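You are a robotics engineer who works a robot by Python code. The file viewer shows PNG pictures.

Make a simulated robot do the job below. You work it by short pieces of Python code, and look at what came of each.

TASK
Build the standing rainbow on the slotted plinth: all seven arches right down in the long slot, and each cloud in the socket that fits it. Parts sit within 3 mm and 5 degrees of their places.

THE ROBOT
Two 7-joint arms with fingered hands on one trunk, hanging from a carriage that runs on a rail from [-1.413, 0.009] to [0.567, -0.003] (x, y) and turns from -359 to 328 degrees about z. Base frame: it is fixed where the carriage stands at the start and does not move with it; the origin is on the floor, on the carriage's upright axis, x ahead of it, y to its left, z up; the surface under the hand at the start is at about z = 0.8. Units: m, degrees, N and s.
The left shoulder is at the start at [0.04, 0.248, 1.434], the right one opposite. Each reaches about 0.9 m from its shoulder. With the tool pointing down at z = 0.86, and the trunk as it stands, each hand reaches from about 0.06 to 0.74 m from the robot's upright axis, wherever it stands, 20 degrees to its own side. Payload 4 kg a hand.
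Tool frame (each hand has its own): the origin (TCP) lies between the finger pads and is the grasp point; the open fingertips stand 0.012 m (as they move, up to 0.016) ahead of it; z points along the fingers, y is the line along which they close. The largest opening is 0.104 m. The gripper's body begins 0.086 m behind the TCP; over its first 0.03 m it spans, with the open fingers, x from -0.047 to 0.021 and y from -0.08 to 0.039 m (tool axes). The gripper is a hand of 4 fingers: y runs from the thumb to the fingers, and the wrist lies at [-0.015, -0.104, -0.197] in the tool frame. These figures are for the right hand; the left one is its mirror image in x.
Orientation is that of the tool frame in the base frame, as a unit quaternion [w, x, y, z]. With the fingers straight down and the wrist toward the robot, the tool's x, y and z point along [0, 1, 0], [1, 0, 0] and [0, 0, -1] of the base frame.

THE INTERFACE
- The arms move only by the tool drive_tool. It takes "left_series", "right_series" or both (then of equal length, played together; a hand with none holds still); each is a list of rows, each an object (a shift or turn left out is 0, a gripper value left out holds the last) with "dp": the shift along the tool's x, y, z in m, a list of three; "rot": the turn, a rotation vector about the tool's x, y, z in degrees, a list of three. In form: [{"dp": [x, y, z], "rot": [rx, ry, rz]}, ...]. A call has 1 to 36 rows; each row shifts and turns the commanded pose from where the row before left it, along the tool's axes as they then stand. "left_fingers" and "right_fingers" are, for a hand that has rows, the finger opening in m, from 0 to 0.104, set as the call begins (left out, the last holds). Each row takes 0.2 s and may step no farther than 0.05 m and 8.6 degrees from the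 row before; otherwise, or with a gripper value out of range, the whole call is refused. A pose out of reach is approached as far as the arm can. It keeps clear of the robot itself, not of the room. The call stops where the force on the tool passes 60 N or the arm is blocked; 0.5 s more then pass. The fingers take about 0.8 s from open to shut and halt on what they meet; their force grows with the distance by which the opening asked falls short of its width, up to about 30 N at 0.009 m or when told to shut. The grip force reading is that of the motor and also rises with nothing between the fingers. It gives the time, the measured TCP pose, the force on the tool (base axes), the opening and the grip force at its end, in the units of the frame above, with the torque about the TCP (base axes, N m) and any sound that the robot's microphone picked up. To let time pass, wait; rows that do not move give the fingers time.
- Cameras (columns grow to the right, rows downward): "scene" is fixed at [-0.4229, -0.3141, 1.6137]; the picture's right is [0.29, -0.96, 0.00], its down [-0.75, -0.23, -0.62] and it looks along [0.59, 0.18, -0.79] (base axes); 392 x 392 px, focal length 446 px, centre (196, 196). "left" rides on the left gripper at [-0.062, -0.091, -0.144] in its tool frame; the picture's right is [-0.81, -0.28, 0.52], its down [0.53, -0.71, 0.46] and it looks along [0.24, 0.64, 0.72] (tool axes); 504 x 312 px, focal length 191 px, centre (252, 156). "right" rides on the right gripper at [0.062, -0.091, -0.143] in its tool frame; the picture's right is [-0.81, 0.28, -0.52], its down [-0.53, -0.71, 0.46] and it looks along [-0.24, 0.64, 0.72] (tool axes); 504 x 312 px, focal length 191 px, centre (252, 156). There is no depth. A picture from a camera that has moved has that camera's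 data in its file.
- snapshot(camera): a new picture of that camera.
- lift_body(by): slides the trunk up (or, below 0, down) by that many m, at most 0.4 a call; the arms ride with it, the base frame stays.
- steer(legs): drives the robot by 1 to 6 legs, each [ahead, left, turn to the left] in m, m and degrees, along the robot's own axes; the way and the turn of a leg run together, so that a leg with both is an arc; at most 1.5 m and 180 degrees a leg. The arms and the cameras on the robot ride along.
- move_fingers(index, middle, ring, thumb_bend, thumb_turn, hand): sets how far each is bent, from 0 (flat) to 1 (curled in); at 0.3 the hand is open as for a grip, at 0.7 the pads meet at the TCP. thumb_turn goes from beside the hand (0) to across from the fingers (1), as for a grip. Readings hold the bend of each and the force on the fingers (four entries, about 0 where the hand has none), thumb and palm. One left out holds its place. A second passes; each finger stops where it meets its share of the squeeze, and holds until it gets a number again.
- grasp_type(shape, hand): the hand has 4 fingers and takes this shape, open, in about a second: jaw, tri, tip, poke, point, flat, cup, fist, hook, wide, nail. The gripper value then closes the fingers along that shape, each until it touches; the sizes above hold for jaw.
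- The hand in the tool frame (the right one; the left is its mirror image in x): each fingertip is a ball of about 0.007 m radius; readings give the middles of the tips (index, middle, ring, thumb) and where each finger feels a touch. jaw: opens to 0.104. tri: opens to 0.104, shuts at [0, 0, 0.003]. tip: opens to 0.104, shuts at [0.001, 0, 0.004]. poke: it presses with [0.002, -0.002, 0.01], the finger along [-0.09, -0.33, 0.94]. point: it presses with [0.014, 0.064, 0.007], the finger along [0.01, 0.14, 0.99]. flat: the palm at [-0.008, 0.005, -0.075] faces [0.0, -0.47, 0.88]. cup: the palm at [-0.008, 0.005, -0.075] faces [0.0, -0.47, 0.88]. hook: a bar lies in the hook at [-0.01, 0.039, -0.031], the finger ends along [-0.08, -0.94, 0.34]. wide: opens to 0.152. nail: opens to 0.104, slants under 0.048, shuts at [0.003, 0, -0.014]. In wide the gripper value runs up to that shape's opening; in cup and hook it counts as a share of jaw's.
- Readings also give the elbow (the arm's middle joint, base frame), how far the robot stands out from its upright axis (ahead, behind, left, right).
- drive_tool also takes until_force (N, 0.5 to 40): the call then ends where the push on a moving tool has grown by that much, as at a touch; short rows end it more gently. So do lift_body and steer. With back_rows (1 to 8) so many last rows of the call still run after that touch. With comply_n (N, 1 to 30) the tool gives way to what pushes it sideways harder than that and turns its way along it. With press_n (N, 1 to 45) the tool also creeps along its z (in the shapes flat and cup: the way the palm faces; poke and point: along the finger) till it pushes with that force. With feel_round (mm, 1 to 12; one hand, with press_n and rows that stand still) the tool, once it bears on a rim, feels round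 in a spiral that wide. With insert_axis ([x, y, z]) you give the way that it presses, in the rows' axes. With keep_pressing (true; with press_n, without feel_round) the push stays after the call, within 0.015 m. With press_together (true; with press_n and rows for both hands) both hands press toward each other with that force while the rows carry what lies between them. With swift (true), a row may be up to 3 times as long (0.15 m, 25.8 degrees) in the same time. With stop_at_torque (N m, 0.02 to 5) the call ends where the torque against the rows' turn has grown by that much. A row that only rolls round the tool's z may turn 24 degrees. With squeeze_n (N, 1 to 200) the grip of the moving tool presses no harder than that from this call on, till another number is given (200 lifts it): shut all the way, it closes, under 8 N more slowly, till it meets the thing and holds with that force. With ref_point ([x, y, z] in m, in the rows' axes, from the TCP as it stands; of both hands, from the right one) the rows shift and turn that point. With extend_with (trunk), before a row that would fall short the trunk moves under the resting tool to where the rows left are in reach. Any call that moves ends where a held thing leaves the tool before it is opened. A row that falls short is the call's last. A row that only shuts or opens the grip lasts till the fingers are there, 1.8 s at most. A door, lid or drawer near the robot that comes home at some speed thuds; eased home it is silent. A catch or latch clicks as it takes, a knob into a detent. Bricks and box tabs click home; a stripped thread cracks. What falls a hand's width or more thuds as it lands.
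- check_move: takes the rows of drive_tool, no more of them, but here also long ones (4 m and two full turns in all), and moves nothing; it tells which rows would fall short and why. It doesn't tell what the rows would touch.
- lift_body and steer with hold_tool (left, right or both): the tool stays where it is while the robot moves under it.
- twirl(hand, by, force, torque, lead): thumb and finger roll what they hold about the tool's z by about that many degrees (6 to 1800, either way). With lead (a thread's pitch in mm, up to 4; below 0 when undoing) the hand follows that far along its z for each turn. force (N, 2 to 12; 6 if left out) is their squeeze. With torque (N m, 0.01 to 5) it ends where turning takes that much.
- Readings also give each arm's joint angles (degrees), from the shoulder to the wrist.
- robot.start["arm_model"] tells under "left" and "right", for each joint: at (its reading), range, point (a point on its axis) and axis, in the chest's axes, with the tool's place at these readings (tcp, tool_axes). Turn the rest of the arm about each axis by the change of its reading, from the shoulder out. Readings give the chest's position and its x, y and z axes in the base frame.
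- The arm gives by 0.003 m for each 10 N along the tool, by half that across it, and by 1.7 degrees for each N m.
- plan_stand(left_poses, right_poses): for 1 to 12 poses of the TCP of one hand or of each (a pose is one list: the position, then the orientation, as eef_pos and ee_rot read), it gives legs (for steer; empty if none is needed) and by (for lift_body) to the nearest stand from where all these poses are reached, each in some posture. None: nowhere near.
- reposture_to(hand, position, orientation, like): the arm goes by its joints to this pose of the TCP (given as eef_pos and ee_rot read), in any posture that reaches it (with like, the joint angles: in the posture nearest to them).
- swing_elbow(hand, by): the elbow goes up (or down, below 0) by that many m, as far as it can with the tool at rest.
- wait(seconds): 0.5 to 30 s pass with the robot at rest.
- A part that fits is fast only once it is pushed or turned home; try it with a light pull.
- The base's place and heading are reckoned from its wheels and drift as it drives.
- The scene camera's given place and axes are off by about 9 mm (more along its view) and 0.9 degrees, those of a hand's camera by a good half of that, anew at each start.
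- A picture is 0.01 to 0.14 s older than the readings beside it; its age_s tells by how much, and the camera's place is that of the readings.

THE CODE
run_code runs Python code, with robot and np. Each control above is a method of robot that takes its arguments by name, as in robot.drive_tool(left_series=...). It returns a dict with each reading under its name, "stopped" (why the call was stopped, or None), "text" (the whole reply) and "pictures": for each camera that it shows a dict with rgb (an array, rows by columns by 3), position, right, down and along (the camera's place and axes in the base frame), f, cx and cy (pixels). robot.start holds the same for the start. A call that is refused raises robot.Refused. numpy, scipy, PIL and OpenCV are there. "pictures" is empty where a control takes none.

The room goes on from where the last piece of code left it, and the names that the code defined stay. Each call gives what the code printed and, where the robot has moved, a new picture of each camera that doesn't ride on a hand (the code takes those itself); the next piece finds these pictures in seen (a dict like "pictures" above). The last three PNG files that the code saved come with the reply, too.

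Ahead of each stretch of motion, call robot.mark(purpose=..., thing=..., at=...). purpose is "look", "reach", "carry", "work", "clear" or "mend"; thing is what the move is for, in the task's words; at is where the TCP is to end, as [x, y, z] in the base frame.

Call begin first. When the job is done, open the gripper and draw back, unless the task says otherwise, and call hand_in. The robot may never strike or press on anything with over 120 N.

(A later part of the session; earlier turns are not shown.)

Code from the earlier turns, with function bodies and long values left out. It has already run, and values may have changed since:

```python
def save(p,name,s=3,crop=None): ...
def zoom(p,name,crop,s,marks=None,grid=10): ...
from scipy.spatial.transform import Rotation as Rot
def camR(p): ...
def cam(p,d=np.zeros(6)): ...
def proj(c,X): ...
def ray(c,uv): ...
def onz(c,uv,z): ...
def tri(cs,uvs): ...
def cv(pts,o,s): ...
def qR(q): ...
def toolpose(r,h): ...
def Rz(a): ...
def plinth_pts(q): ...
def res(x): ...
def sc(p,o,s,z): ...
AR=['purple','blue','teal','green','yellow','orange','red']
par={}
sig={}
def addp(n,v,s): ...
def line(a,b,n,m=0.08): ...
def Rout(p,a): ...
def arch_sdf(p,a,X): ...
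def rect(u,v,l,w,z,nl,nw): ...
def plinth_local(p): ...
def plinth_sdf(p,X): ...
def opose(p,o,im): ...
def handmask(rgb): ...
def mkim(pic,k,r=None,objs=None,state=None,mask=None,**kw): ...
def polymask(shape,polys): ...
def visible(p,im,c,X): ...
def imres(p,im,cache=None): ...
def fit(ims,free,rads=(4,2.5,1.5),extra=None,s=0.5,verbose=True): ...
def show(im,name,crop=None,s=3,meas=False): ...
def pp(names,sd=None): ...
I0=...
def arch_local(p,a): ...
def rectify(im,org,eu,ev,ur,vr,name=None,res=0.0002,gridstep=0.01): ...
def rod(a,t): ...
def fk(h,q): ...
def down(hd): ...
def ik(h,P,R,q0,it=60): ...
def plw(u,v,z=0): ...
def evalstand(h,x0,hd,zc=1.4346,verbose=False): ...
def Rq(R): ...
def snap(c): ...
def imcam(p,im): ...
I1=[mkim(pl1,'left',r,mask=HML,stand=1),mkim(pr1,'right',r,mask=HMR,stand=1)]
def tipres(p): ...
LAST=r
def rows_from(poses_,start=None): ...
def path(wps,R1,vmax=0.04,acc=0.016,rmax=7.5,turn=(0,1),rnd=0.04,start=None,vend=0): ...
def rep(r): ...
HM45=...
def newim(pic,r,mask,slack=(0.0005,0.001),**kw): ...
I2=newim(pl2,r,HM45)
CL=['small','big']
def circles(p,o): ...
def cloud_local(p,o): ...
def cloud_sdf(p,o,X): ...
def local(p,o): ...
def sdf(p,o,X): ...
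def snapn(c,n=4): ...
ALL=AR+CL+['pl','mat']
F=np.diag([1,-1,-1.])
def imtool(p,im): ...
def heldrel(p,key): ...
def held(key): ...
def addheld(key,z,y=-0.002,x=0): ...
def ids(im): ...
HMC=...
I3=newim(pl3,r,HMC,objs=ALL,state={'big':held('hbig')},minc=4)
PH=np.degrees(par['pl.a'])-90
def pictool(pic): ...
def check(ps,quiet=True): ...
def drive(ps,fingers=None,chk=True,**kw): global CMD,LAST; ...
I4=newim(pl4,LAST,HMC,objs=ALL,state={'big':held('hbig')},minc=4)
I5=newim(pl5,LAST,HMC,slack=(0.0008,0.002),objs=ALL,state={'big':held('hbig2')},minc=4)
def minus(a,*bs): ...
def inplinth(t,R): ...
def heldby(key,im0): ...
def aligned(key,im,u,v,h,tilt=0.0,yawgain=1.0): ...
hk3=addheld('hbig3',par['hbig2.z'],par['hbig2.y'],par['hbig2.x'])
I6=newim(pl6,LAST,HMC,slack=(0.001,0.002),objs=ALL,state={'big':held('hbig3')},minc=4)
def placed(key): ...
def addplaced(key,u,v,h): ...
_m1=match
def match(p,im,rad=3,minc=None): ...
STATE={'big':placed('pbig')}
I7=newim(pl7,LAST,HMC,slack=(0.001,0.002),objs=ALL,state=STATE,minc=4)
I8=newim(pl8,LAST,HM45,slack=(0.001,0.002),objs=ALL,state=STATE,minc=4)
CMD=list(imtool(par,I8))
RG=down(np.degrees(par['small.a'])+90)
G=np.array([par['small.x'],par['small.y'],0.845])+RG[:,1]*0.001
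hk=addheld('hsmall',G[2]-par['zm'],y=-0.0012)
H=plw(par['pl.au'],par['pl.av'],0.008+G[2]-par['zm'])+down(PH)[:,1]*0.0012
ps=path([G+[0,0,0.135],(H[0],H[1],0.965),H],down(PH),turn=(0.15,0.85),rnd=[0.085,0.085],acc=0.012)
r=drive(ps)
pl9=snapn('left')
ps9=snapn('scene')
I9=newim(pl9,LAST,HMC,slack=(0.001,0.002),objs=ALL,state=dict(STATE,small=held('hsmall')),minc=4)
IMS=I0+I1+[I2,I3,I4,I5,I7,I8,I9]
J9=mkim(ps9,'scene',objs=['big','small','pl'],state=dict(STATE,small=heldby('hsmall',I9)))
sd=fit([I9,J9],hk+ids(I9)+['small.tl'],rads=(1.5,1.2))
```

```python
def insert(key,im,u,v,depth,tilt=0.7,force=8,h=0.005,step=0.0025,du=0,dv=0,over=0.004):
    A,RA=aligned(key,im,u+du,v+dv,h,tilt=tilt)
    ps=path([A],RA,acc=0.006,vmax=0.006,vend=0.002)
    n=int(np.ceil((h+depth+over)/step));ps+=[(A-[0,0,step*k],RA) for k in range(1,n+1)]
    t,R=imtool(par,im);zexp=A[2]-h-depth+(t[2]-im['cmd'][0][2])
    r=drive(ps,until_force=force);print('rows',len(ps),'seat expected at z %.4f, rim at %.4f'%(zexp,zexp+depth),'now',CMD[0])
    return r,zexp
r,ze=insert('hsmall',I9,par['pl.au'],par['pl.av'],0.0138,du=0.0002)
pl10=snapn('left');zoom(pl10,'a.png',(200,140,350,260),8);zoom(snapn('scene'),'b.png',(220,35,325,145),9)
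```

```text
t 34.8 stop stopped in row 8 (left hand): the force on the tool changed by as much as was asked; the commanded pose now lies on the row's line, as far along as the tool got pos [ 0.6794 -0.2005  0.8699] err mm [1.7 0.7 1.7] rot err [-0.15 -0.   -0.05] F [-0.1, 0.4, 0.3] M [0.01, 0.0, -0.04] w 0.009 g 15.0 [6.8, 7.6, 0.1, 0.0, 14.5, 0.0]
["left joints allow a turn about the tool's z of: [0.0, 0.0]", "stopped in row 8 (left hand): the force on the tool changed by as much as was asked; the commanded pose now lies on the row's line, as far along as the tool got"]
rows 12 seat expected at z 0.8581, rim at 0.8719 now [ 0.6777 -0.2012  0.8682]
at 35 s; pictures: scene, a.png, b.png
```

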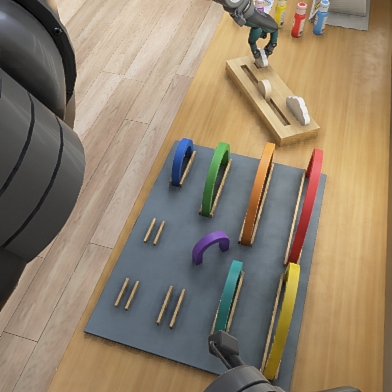

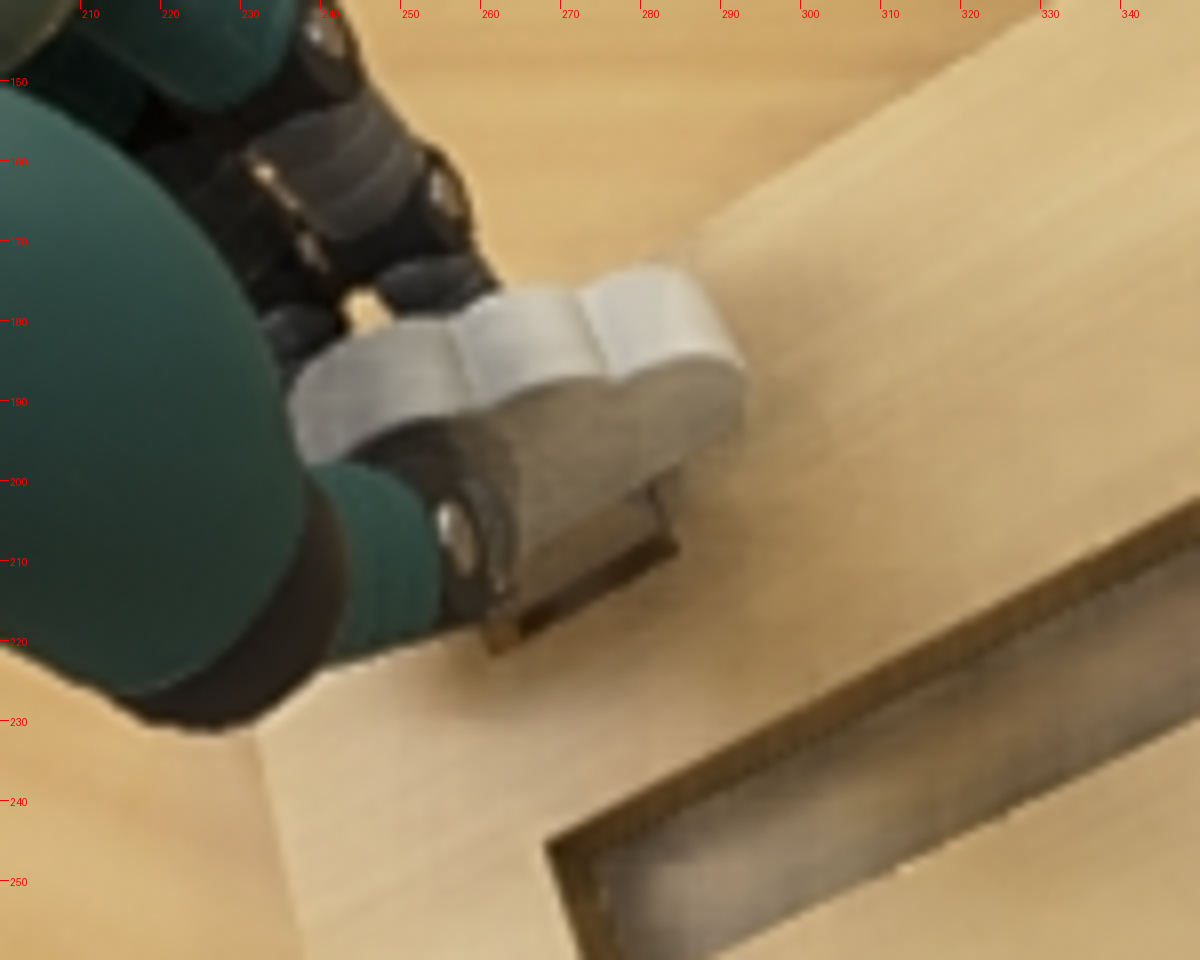

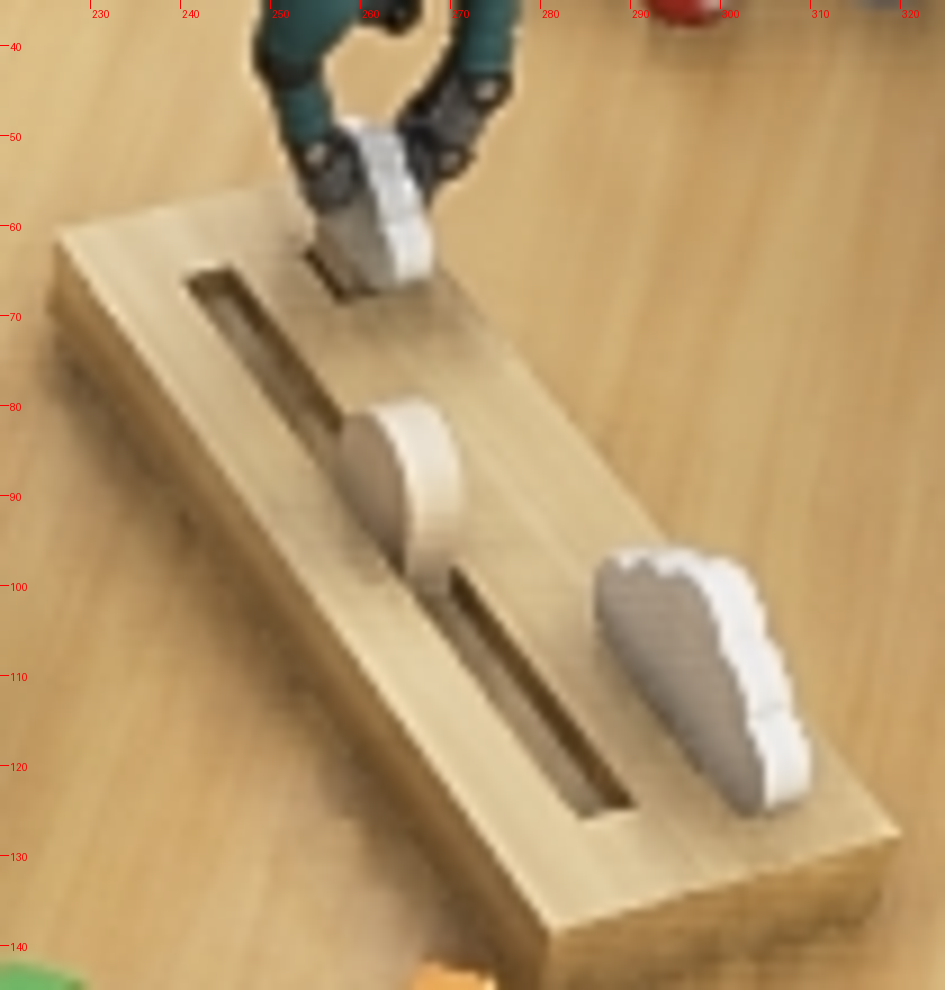

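```python
def reheld(key,old,sp=0.001,sr=0.04):
    ks=addheld(key,0)
    for n in 'x y z rx ry rz'.split(): addp(key+'.'+n,par[old+'.'+n],sp if len(n)==1 else sr)
    return ks
hk=reheld('hsmall2','hsmall');sig['hsmall2.rx']=(par['hsmall.rx'],0.08);sig['hsmall2.ry']=(0,0.02)
I10=newim(pl10,LAST,HMC,slack=(0.001,0.002),objs=ALL,state=dict(STATE,small=held('hsmall2')),minc=4)
J10=mkim(snapn('scene'),'scene',objs=['big','small','pl'],state=dict(STATE,small=heldby('hsmall2',I10)),mask=polymask((392,392),[[(246,0),(290,0),(282,48),(270,59),(266,49),(260,48),(261,58),(252,58)]]))
sd=fit([I10],ids(I10),rads=(3,2));sd=fit([I10,J10],hk+ids(I10),rads=(2.5,1.5,1.2));pp(hk+ids(I10),sd)
print(inplinth(*held('hsmall2')(par,I10)),'socket',par['pl.au'],-par['pl.av'])
print('tool',imtool(par,I10)[0],inplinth(imtool(par,I10)[0],imtool(par,I10)[1]@F),'before',inplinth(imtool(par,I9)[0],imtool(par,I9)[1]@F))
A,RA=aligned('hsmall',I9,par['pl.au']+.0002,par['pl.av'],0.005,tilt=0.7);print('cmd was',inplinth(I9['cmd'][0],I9['cmd'][1]@F),'->',inplinth(A,RA@F))
print(LAST['left_touch'],LAST['left_joint angles'],LAST['chest position'])
show(I10,'a.png',(230,165,300,235),16);show(J10,'b.png',(240,35,285,80),20)
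```

```text
fit [(162, 0.48)]
fit [(161, 0.31), (249, 0.28)]
hsmall2.x=0.0000(0.3)  hsmall2.y=0.0001(0.4)  hsmall2.z=0.0376(0.6)  hsmall2.rx=0.0751(8.6)  hsmall2.ry=-0.0114(13.1)  hsmall2.rz=-0.0479(9.9)  i18.0=-0.0032(0.3)  i18.1=-0.0006(0.3)  i18.2=-0.0014(0.2)  i18.3=0.0006(1.2)  i18.4=-0.0013(1.5)  i18.5=-0.0011(0.8)
(array([ 0.118 , -0.0421,  0.0001]), array([2.534 , 0.1871, 1.1797])) socket 0.11823123946254203 -0.04010501188367599
tool [ 0.6797 -0.2004  0.8713] (array([ 0.1181, -0.0437,  0.0376]), array([-1.7691, -0.45  , -1.5716])) before (array([ 0.1216, -0.0393,  0.0494]), array([-0.4726,  0.0572,  0.1368]))
cmd was (array([ 0.1194, -0.0417,  0.0461]), array([ 0.    ,  0.    , -0.0722])) -> (array([ 0.1164, -0.0429,  0.0399]), array([-1.2917, -0.3983, -1.8792]))
[[-0.0098, 0.007, 0.0029], [0.0089, 0.0056, 0.0037], None, [0.0, -0.0083, 0.0033]] [20.1, 45.6, -23.7, 48.5, 67.9, -28.6, -19.3] [-0.0989, 0.0007, 1.4342]
at 35 s; pictures: a.png, b.png
```

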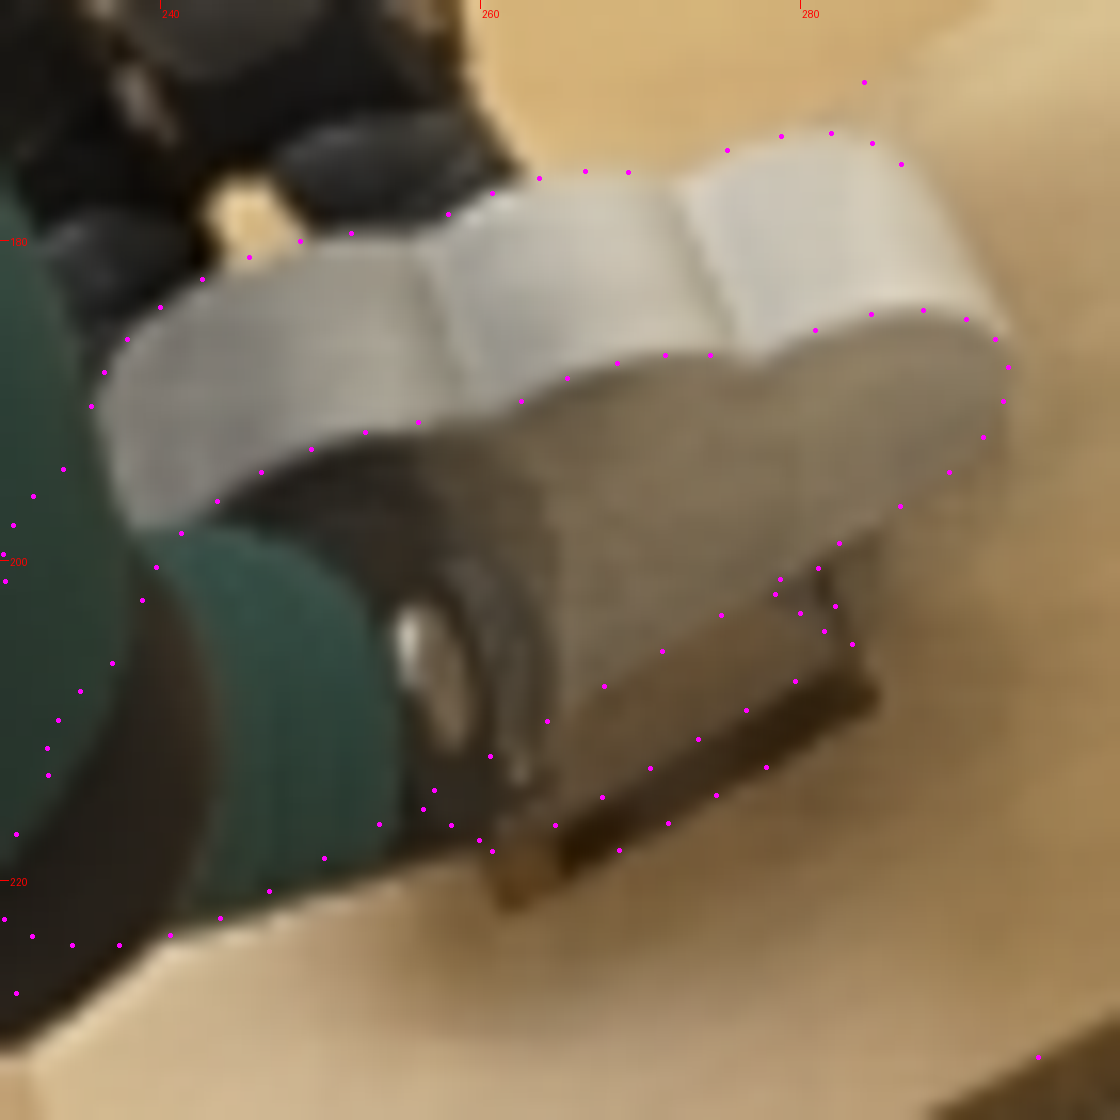

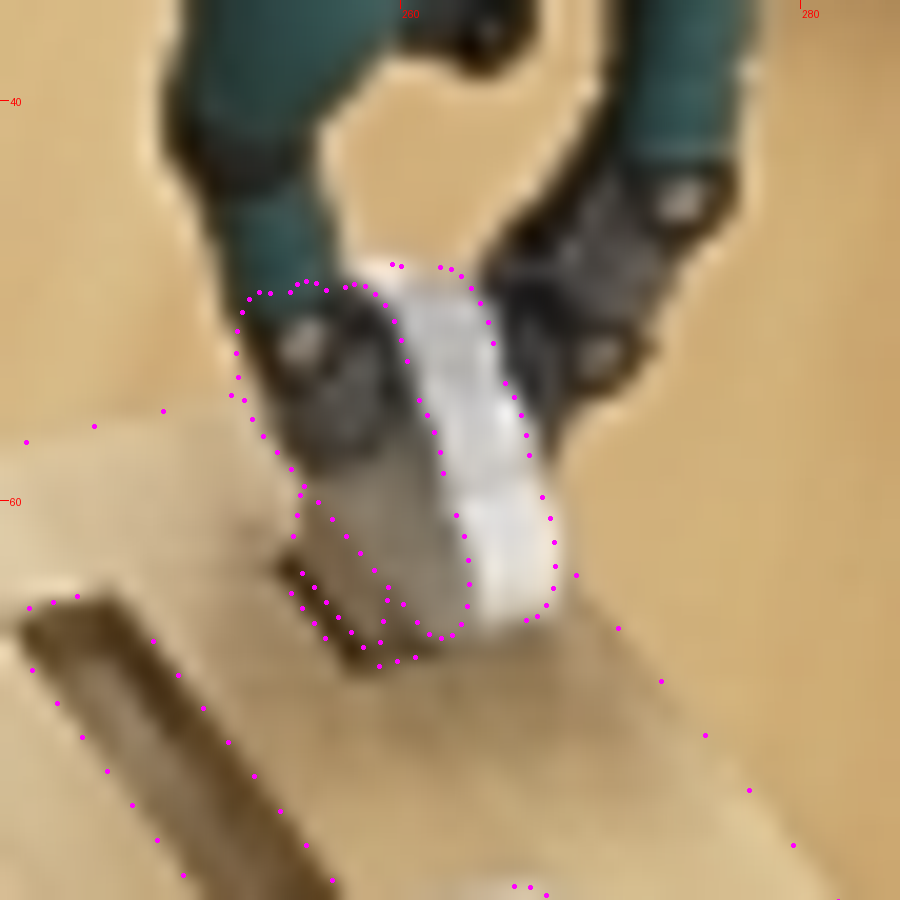

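```python
CMD=[imtool(par,I10)[0],Rot.from_rotvec(np.radians([-0.35,-0.25,0.2])).as_matrix()@RA]
print(np.degrees(Rot.from_matrix(imtool(par,I10)[1]@CMD[1].T).as_rotvec()))
def drive(ps,fingers=None,chk=True,**kw):
    global CMD,LAST
    if chk and len(ps)>2: assert check(ps),'not in reach'
    if fingers is not None: kw['left_fingers']=fingers
    r=robot.drive_tool(left_series=rows_from(ps),**kw);LAST=r
    if 'out of reach' in r['text'] or 'press_n' in kw: CMD=pictool(snap('left')[0])
    elif r['stopped']: CMD=[0.5*(pictool(snap('left')[0])[0]+toolpose(r,'left')[0]),ps[-1][1].copy()]
    else: CMD=[ps[-1][0].copy(),ps[-1][1].copy()]
    rep(r);return r
Qp=Rz(par['pl.a'])
robot.mark(purpose='mend',thing='small cloud',at=(CMD[0]+Qp@[0.0002,0.0026,-0.0138]).tolist())
A=CMD[0]+Qp@[0.0002,0.0026,0.0015]
ps=[(CMD[0]+Qp@[0,0.0008,0.0015],CMD[1]),(A,CMD[1])]+[(A-[0,0,0.002*k],CMD[1]) for k in range(1,11)]
r=drive(ps,until_force=5);print(CMD[0])
pl11=snapn('left');zoom(pl11,'a.png',(200,140,350,260),8);zoom(snapn('scene'),'b.png',(220,35,325,145),9)
```

```text
[-0.0088 -0.0701  0.1066]
t 37.8 stop stopped in row 12 (left hand): the force on the tool changed by as much as was asked; the commanded pose now lies on the row's line, as far along as the tool got pos [ 0.6755 -0.1978  0.8575] err mm [-0.3 -0.6  0.1] rot err [0.01 0.01 0.1 ] F [1.0, -0.5, 0.8] M [0.01, -0.03, 0.02] w 0.0104 g 15.2 [7.0, 7.9, 0.1, 0.0, 14.0, 0.0]
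["left joints allow a turn about the tool's z of: [0.0, 0.0]", "stopped in row 12 (left hand): the force on the tool changed by as much as was asked; the commanded pose now lies on the row's line, as far along as the tool got"]
[ 0.6758 -0.1972  0.8574]
at 38 s; pictures: scene, a.png, b.png
```

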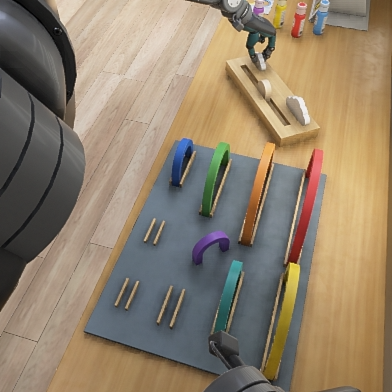

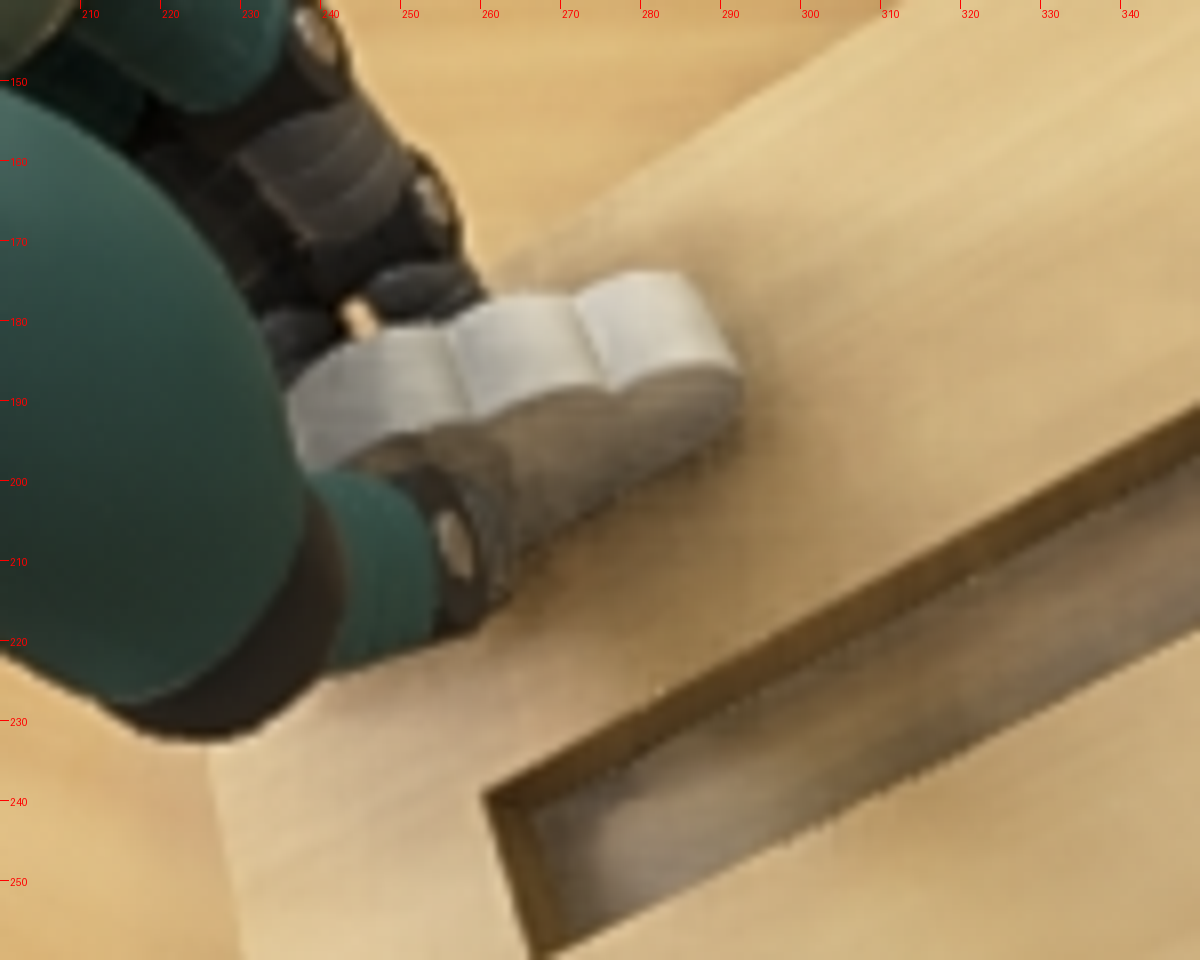

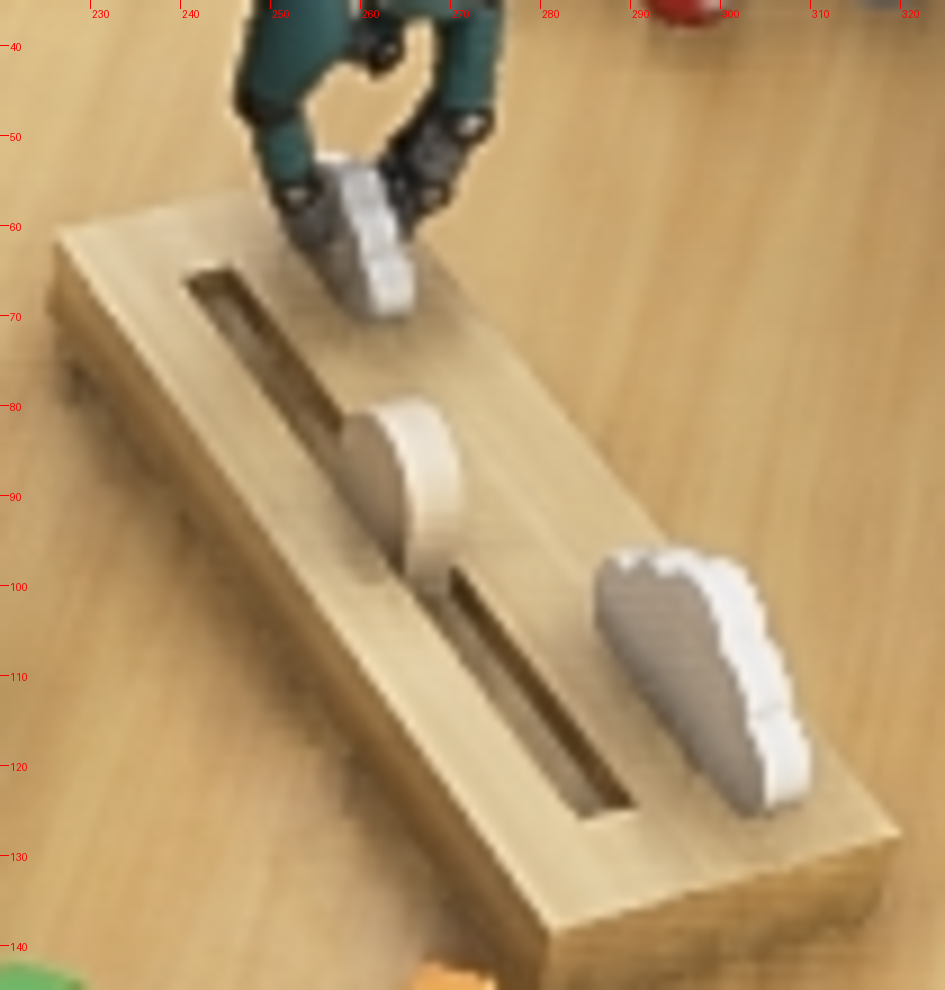

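```python
STATE['small']=placed('psmall');pk=addplaced('psmall',par['pl.au'],-par['pl.av'],-par['cl.th'])
I11=newim(pl11,LAST,HMC,slack=(0.0015,0.002),objs=ALL,state=STATE,minc=4)
sd=fit([I11],pk+ids(I11),rads=(3,1.5,1.2));pp(pk+ids(I11),sd)
print(imtool(par,I11)[0],CMD[0],np.degrees(Rot.from_matrix(imtool(par,I11)[1]@CMD[1].T).as_rotvec()));CMD[0]=imtool(par,I11)[0]
def handsph(op):
    e=op/2+0.007;S_=[]
    for x in (-0.009,0.009): S_+=[(x,e,0.004,.007),(x,e+.012,-0.015,.009),(x,max(e+.02,0.058),-0.04,.011),(x,0.04,-0.08,.014)]
    S_+=[(0.028,0.04,-0.05,.012),(0.03,0.02,-0.09,.02),(0,-e,0.003,.008),(0,-e-.012,-0.02,.011),(0,-e-.02,-0.045,.014),(0,-0.04,-0.08,.02),(0.012,-0.03,-0.12,.035),(-0.062,-0.091,-0.144,.03),(0.015,-0.104,-0.197,.06)]
    return np.array(S_)
def worldsdf(X,skip=()):
    im={'state':STATE};best=np.full(len(X),9.);who=np.array(['']*len(X),dtype=object)
    for o in AR+CL+['pl']:
        if o in skip: continue
        t,R=opose(par,o,im);L_=(X-t)@R;d=sdf(par,o,L_)
        if o=='pl': d=np.minimum(d,np.maximum.reduce([np.abs(L_[:,0])-0.1705,np.abs(L_[:,1]+0.018)-0.0555,L_[:,2]]))
        who[d<best]=o;best=np.minimum(best,d)
    return best,who
def clearance(ps,op,part=None,key=None,skip=()):
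    hs=handsph(op);out=[];allp=[tuple(CMD)]+list(ps)
    for (Pa,Ra),(Pb,Rb) in zip(allp[:-1],allp[1:]):
        m=(9,'')
        for f in (0.33,0.67,1):
            P=Pa+(Pb-Pa)*f;R=Ra@Rot.from_rotvec(f*Rot.from_matrix(Ra.T@Rb).as_rotvec()).as_matrix()
            d,w=worldsdf(hs[:,:3]@R.T+P,skip+((part,) if part else ()));d=d-hs[:,3];m=min(m,(d.min(),'h:'+w[d.argmin()]))
            if part:
                a,Q=heldrel(par,key);L_=local(par,part)[0].copy();L_[L_[:,2]<0.008,2]=0
                d,w=worldsdf((L_@Q.T+a)@R.T+P,(part,));m=min(m,(d.min(),w[d.argmin()]))
        out.append(f'{m[0]*1000:.0f}{m[1]}')
    return out
def grasp_pose(a):
    z=par['zm']+par['h0']+Rout(par,a)-par['w']/2+0.003-(0.0007 if a=='purple' else 0)
    return np.array([par[a+'.x'],par[a+'.y'],z]),down(np.degrees(par[a+'.a'])-90)
G,RG=grasp_pose('purple');G=G+RG[:,1]*0.0005
ps=path([(CMD[0][0],CMD[0][1],0.995),(G[0],G[1],0.995),G],RG,turn=(0.12,0.8),rnd=[0.1,0.07],acc=0.012)
print(len(ps),clearance(ps,0.04),check(ps))
```

```text
fit [(145, 0.31)]
psmall.u=0.1185(0.4)  psmall.v=-0.0398(0.8)  psmall.h=-0.0134(1.2)  psmall.rx=0.0038(11.3)  psmall.ry=0.0019(9.2)  psmall.rz=-0.0021(8.1)  i19.0=-0.0014(0.3)  i19.1=-0.0009(0.3)  i19.2=0.0003(0.2)  i19.3=0.0013(1.2)  i19.4=-0.0001(1.5)  i19.5=0.0008(0.8)
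[ 0.6773 -0.1973  0.8584] [ 0.6758 -0.1972  0.8574] [-0.0852 -0.0999  0.096 ]
24 ['12h:small', '12h:small', '13h:small', '45h:small', '80h:small', '108h:small', '113h:pl', '111h:pl', '106h:big', '100h:big', '103h:big', '85h:orange', '59h:orange', '41h:orange', '34h:orange', '31h:orange', '33h:orange', '45h:orange', '64h:orange', '66h:orange', '34h:teal', '10h:purple', '10h:purple', '8h:teal'] True
at 38 s; pictures: scene
```

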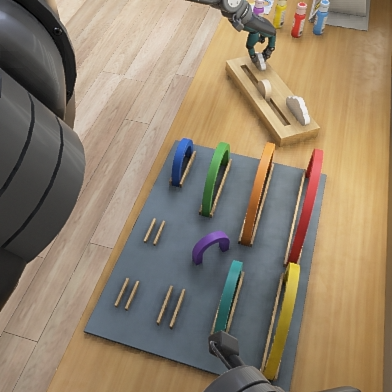

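```python
robot.mark(purpose='clear',thing='small cloud',at=(CMD[0]+[0,0,0.06]).tolist())
r=drive([tuple(CMD)],fingers=0.04)
robot.mark(purpose='reach',thing='purple arch',at=G.tolist())
ps=path([(CMD[0][0],CMD[0][1],0.995),(G[0],G[1],0.995),G+[0,0,0.028]],RG,turn=(0.12,0.85),rnd=[0.1,0.07],acc=0.012)
r=drive(ps)
def lookfit(a,rads=(3,1.5)):
    pic=snapn('left');im=newim(pic,LAST,HM45,slack=(0.0012,0.002),objs=ALL,state=STATE,minc=4)
    fit([im],ids(im),rads=rads)
    t,R=imtool(par,im);print('tool-cmd mm',np.round((t-CMD[0])*1000,1),np.round(np.degrees(Rot.from_matrix(R@CMD[1].T).as_rotvec()),2),'pic-cmd',np.round((pictool(pic)[0]-CMD[0])*1000,1))
    return im
I12=lookfit('purple');show(I12,'a.png')
```

```text
t 39.1 stop None pos [ 0.6758 -0.1971  0.8571] err mm [-1.5  0.2 -1.3] rot err [0.12 0.05 0.1 ] F [-0.5, -0.2, -0.2] M [0.01, 0.0, 0.03] w 0.0394 g 0.1 [0.1, 0.1, 0.1, 0.0, 0.1, 0.0]
["left joints allow a turn about the tool's z of: [0.0, 0.0]"]
t 44.4 stop None pos [ 0.0482 -0.2201  0.8956] err mm [-1.2  2.3 -2. ] rot err [ 0.15  0.06 -0.18] F [0.1, -0.1, 0.7] M [0.02, -0.01, 0.03] w 0.0392 g 0.0 [0.1, 0.0, 0.1, 0.0, 0.0, 0.0]
["left joints allow a turn about the tool's z of: [230.0, -80.0]"]
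fit [(195, 0.33)]
tool-cmd mm [ 0.3  3.2 -1.3] [-0.05 -0.05 -0.22] pic-cmd [ 1.1  3.3 -1.3]
at 44 s; pictures: scene, a.png
```

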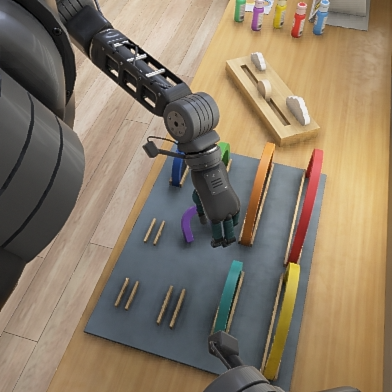

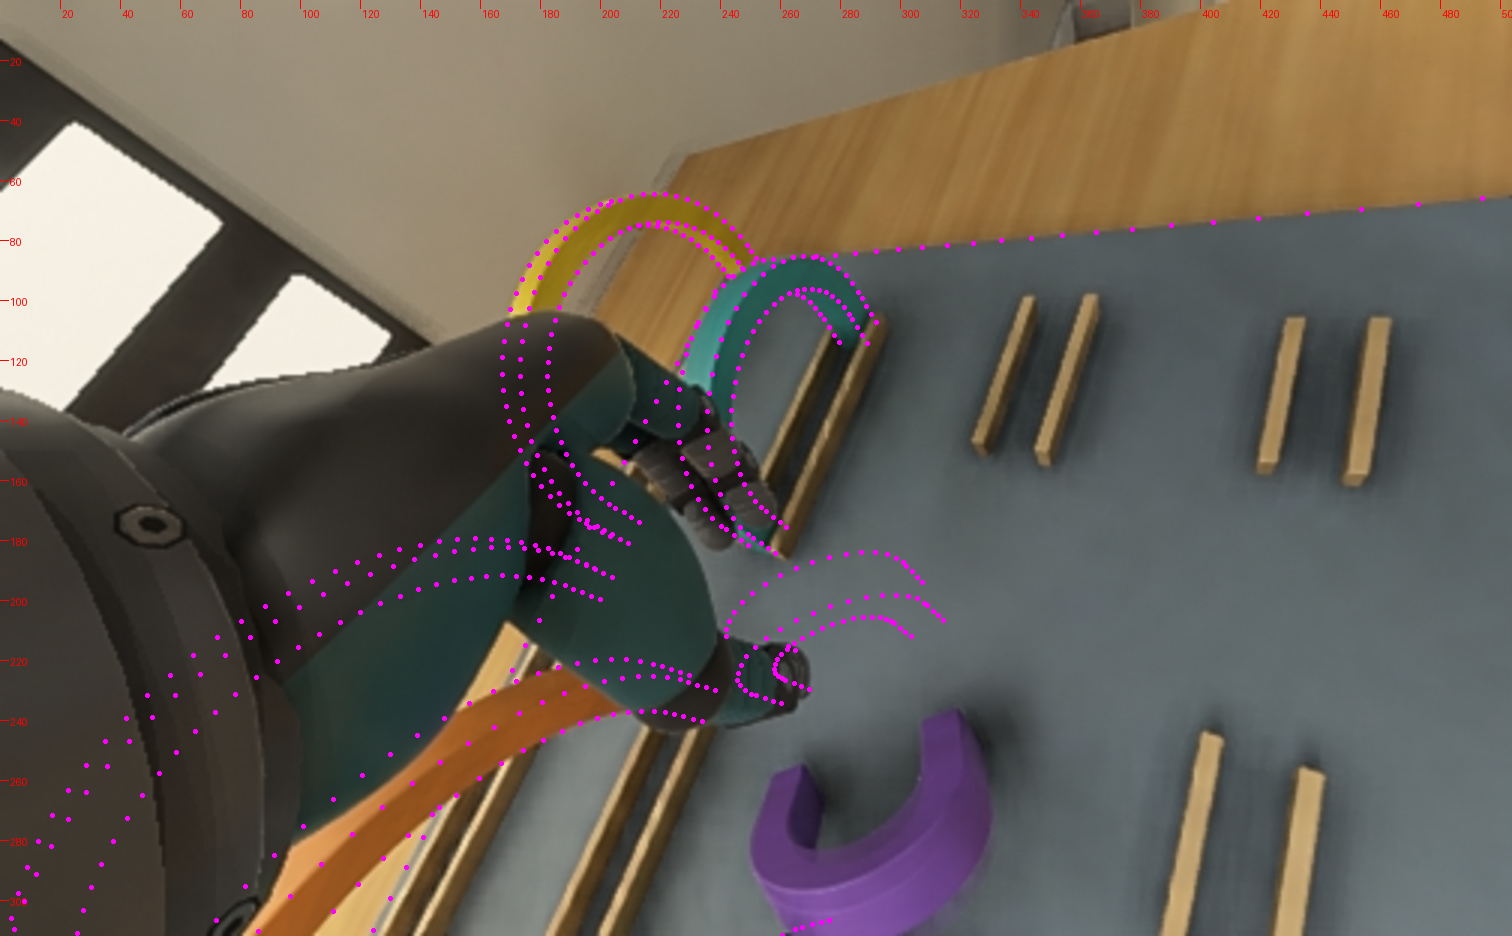

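```python
print(LAST['text'])
p_=snapn('left');zoom(p_,'a.png',(220,200,360,312),9)
s_=snapn('scene');zoom(s_,'b.png',(150,180,260,280),10)
save(snapn('right'),'c.png',2)
```

```text
time_s: 44.4
left_eef_pos: [0.0482, -0.2201, 0.8956]
left_ee_rot: [-0.001, 0.923, -0.384, -0.001]
left_force: [0.1, -0.1, 0.7]
left_moment: [0.02, -0.01, 0.03]
left_gripper_width: 0.0392
left_grasp_force: 0.0
left_shape: tri
left_bend: [0.55, 0.54, 0.95, 0.56, 1.0]
left_finger forces: [0.1, 0.0, 0.1, 0.0, 0.0, 0.0]
left_fingertips: [[-0.0071, 0.0266, 0.0042], [0.0083, 0.0271, 0.0033], [0.025, -0.0066, -0.0563], [0.0002, -0.0278, 0.0034]]
left_joint angles: [0.9, 36.3, -55.6, 114.6, 32.6, -48.9, -20.2]
left_elbow: [0.2994, 0.1509, 1.1573]
right_eef_pos: [-0.2775, -0.4234, 1.0378]
right_ee_rot: [0.0, 0.968, 0.25, 0.0]
right_force: [-0.9, 0.3, -0.1]
right_moment: [0.02, -0.03, -0.01]
right_gripper_width: 0.1037
right_grasp_force: 0.1
right_shape: jaw
right_bend: [0.3, 0.3, 0.3, 0.3, 0.97]
right_finger forces: [0.0, 0.0, 0.1, 0.1, 0.1, 0.0]
right_fingertips: [[0.0067, 0.0581, 0.0025], [-0.0105, 0.0597, 0.0041], [-0.028, 0.0591, 0.0004], [0.0004, -0.0591, 0.002]]
right_joint angles: [-61.3, 41.8, 25.0, 142.8, 25.9, -49.3, 26.7]
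right_elbow: [-0.5861, -0.0983, 1.2971]
left joints allow a turn about the tool's z of: [230.0, -80.0]
trunk travel left (down, up): [-0.556, 0.207]
robot x, y, heading: [-0.1043, 0.0027, -61.1]
stands out: [0.362, 0.227, 0.498, 0.555]
chest position: [-0.0989, 0.0008, 1.4343]
chest axes: [[0.4829, -0.8757, 0.0], [0.8757, 0.4829, 0.0], [0.0, 0.0, 1.0]]
at 45 s; pictures: a.png, b.png, c.png
```

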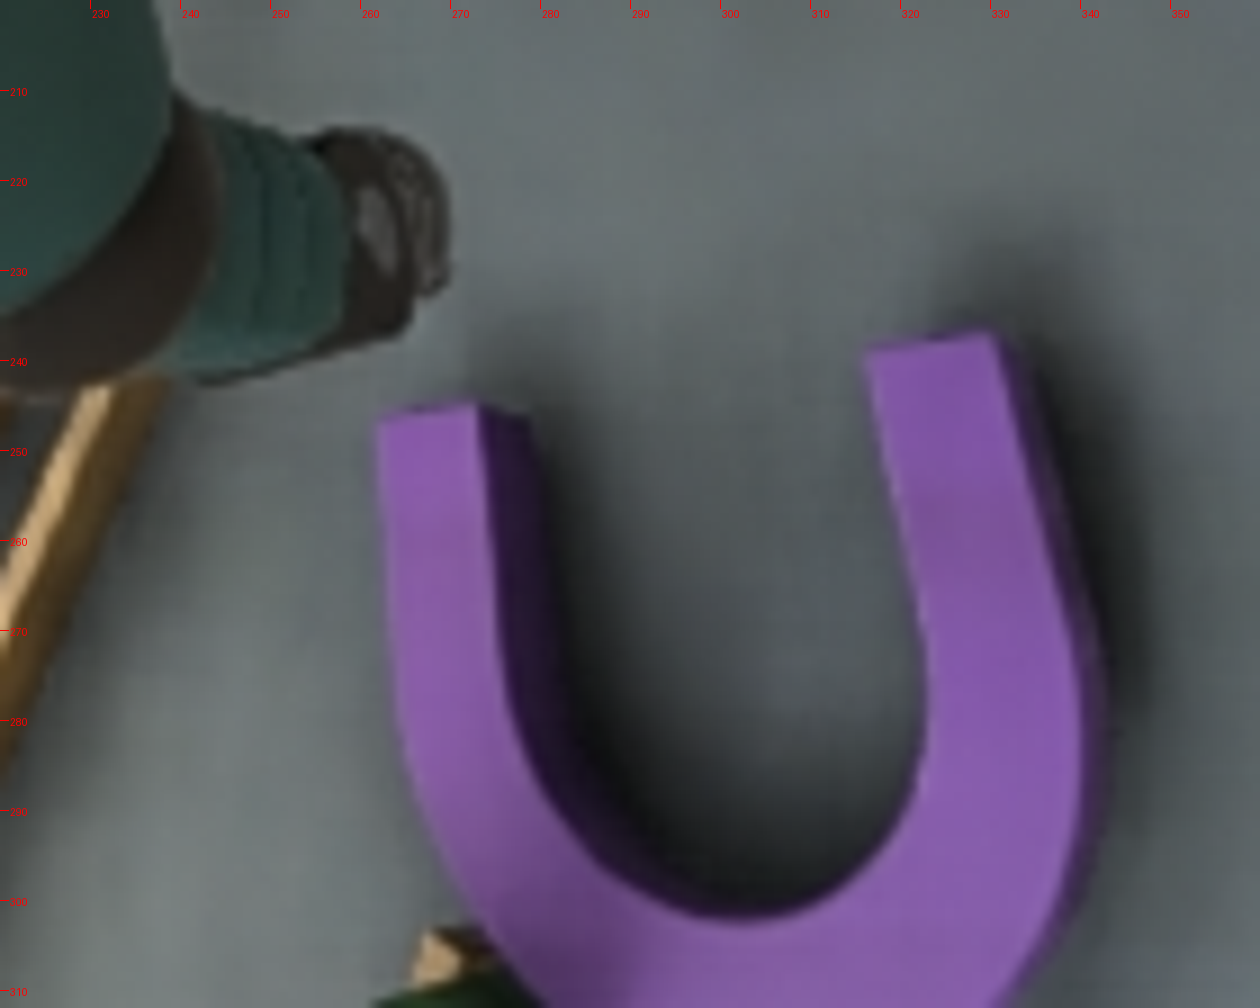

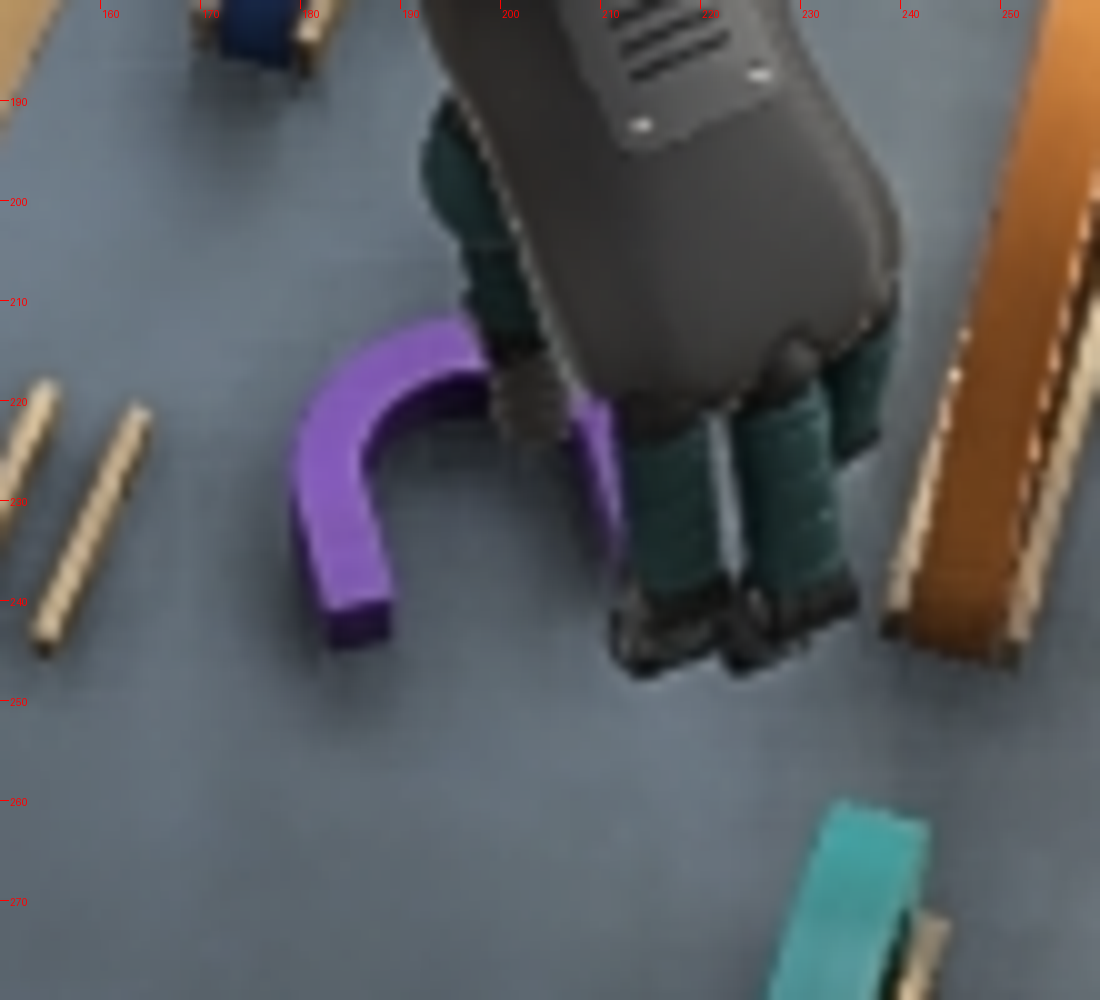

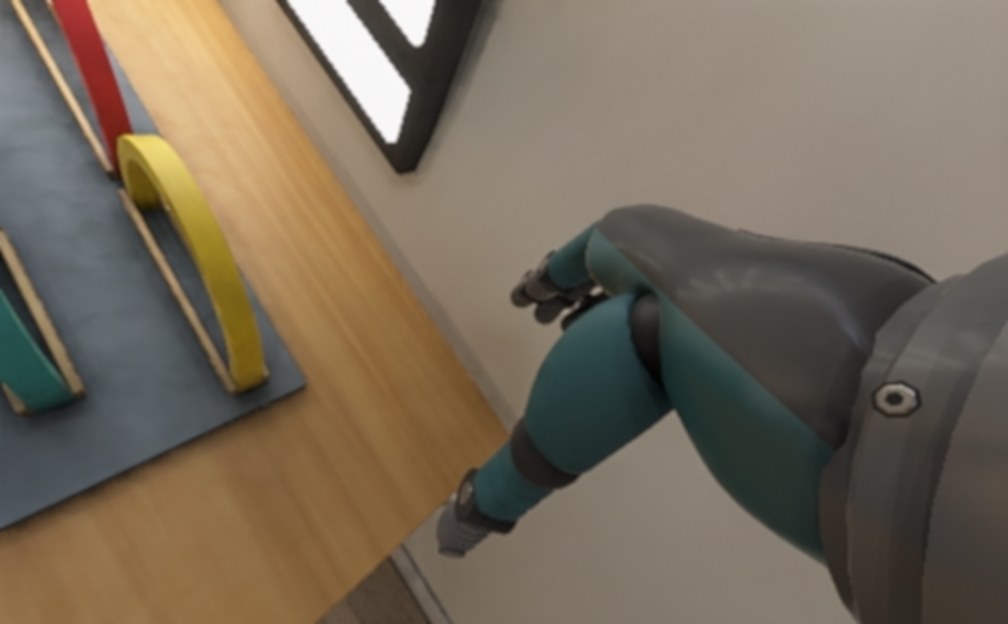

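```python
c12=imcam(par,I12)
pts=[onz(c12,cv(p,(220,200),9),par['zm']+par['T']) for p in [(376,420),(478,402),(866,352),(998,332),(740,920)]]
print(np.array(pts))
mid=0.5*(pts[0]+pts[3]);uu=pts[3]-pts[0];print(mid,np.linalg.norm(uu),np.degrees(np.arctan2(*(pts[4]-mid)[1::-1])))
def lying(key):
    def f(p,im):
        a=np.array([np.cos(p[key+'.a']),np.sin(p[key+'.a']),0]);n=np.array([0,0,1.])
        return np.array([p[key+'.x'],p[key+'.y'],p['zm']+p['T']/2]),np.stack([np.cross(n,a),n,a],1)
    return f
addp('lp.x',mid[0],.005);addp('lp.y',mid[1],.005);addp('lp.a',np.arctan2(*(pts[4]-mid)[1::-1]),.1)
STATE['purple']=lying('lp')
def match(p,im,rad=3,minc=None):
    _m1(p,im,rad,minc)
    for o in list(im['M']):
        if o in AR+CL and im['state'].get(o,'home')!='home':
            t,R=opose(p,o,im);i,tg,n=im['M'][o];X=local(p,o)[0][i]@R.T+t;k=(X[:,2]>p['pl.z']+0.001)|(X[:,0]<0.36)
            if k.any(): im['M'][o]=(i[k],tg[k],n[k])
            else: del im['M'][o]
I13=newim(p_,LAST,HM45,slack=(0.0012,0.002),objs=ALL,state=STATE,minc=4)
for a,b in zip(ids(I13),ids(I12)): par[a]=par[b]
J13=mkim(s_,'scene',objs=['purple'],state=STATE,mask=polymask((392,392),[[(190,150),(245,150),(245,250),(209,250),(209,226),(198,227),(192,205)]]))
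sd=fit([I13,J13],['lp.x','lp.y','lp.a']+ids(I13),rads=(3,1.5));pp(['lp.x','lp.y','lp.a'],sd);print(np.degrees(par['lp.a']))
print(imtool(par,I13)[0])
show(I13,'a.png');show(J13,'b.png',(150,180,260,280),10)
# view from above
I=rectify(J13,(0.1,-0.2,par['zm']),(1,0,0),(0,1,0),(-0.25,0.25),(-0.2,0.2),'c.png',res=0.0005,gridstep=0.05)
```

```text
[[ 0.0936 -0.2292  0.8242]
 [ 0.0859 -0.2167  0.8242]
 [ 0.062  -0.1737  0.8242]
 [ 0.0546 -0.1609  0.8242]
 [ 0.1194 -0.17    0.8242]]
[ 0.0741 -0.1951  0.8242] 0.07867089627975116 28.966801822952643
fit [(254, 0.4), (42, 0.47)]
lp.x=0.0730(0.3)  lp.y=-0.1956(0.3)  lp.a=0.5124(11.7)
29.35709350208993
[ 0.0498 -0.2191  0.8958]
at 45 s; pictures: a.png, b.png, c.png
```

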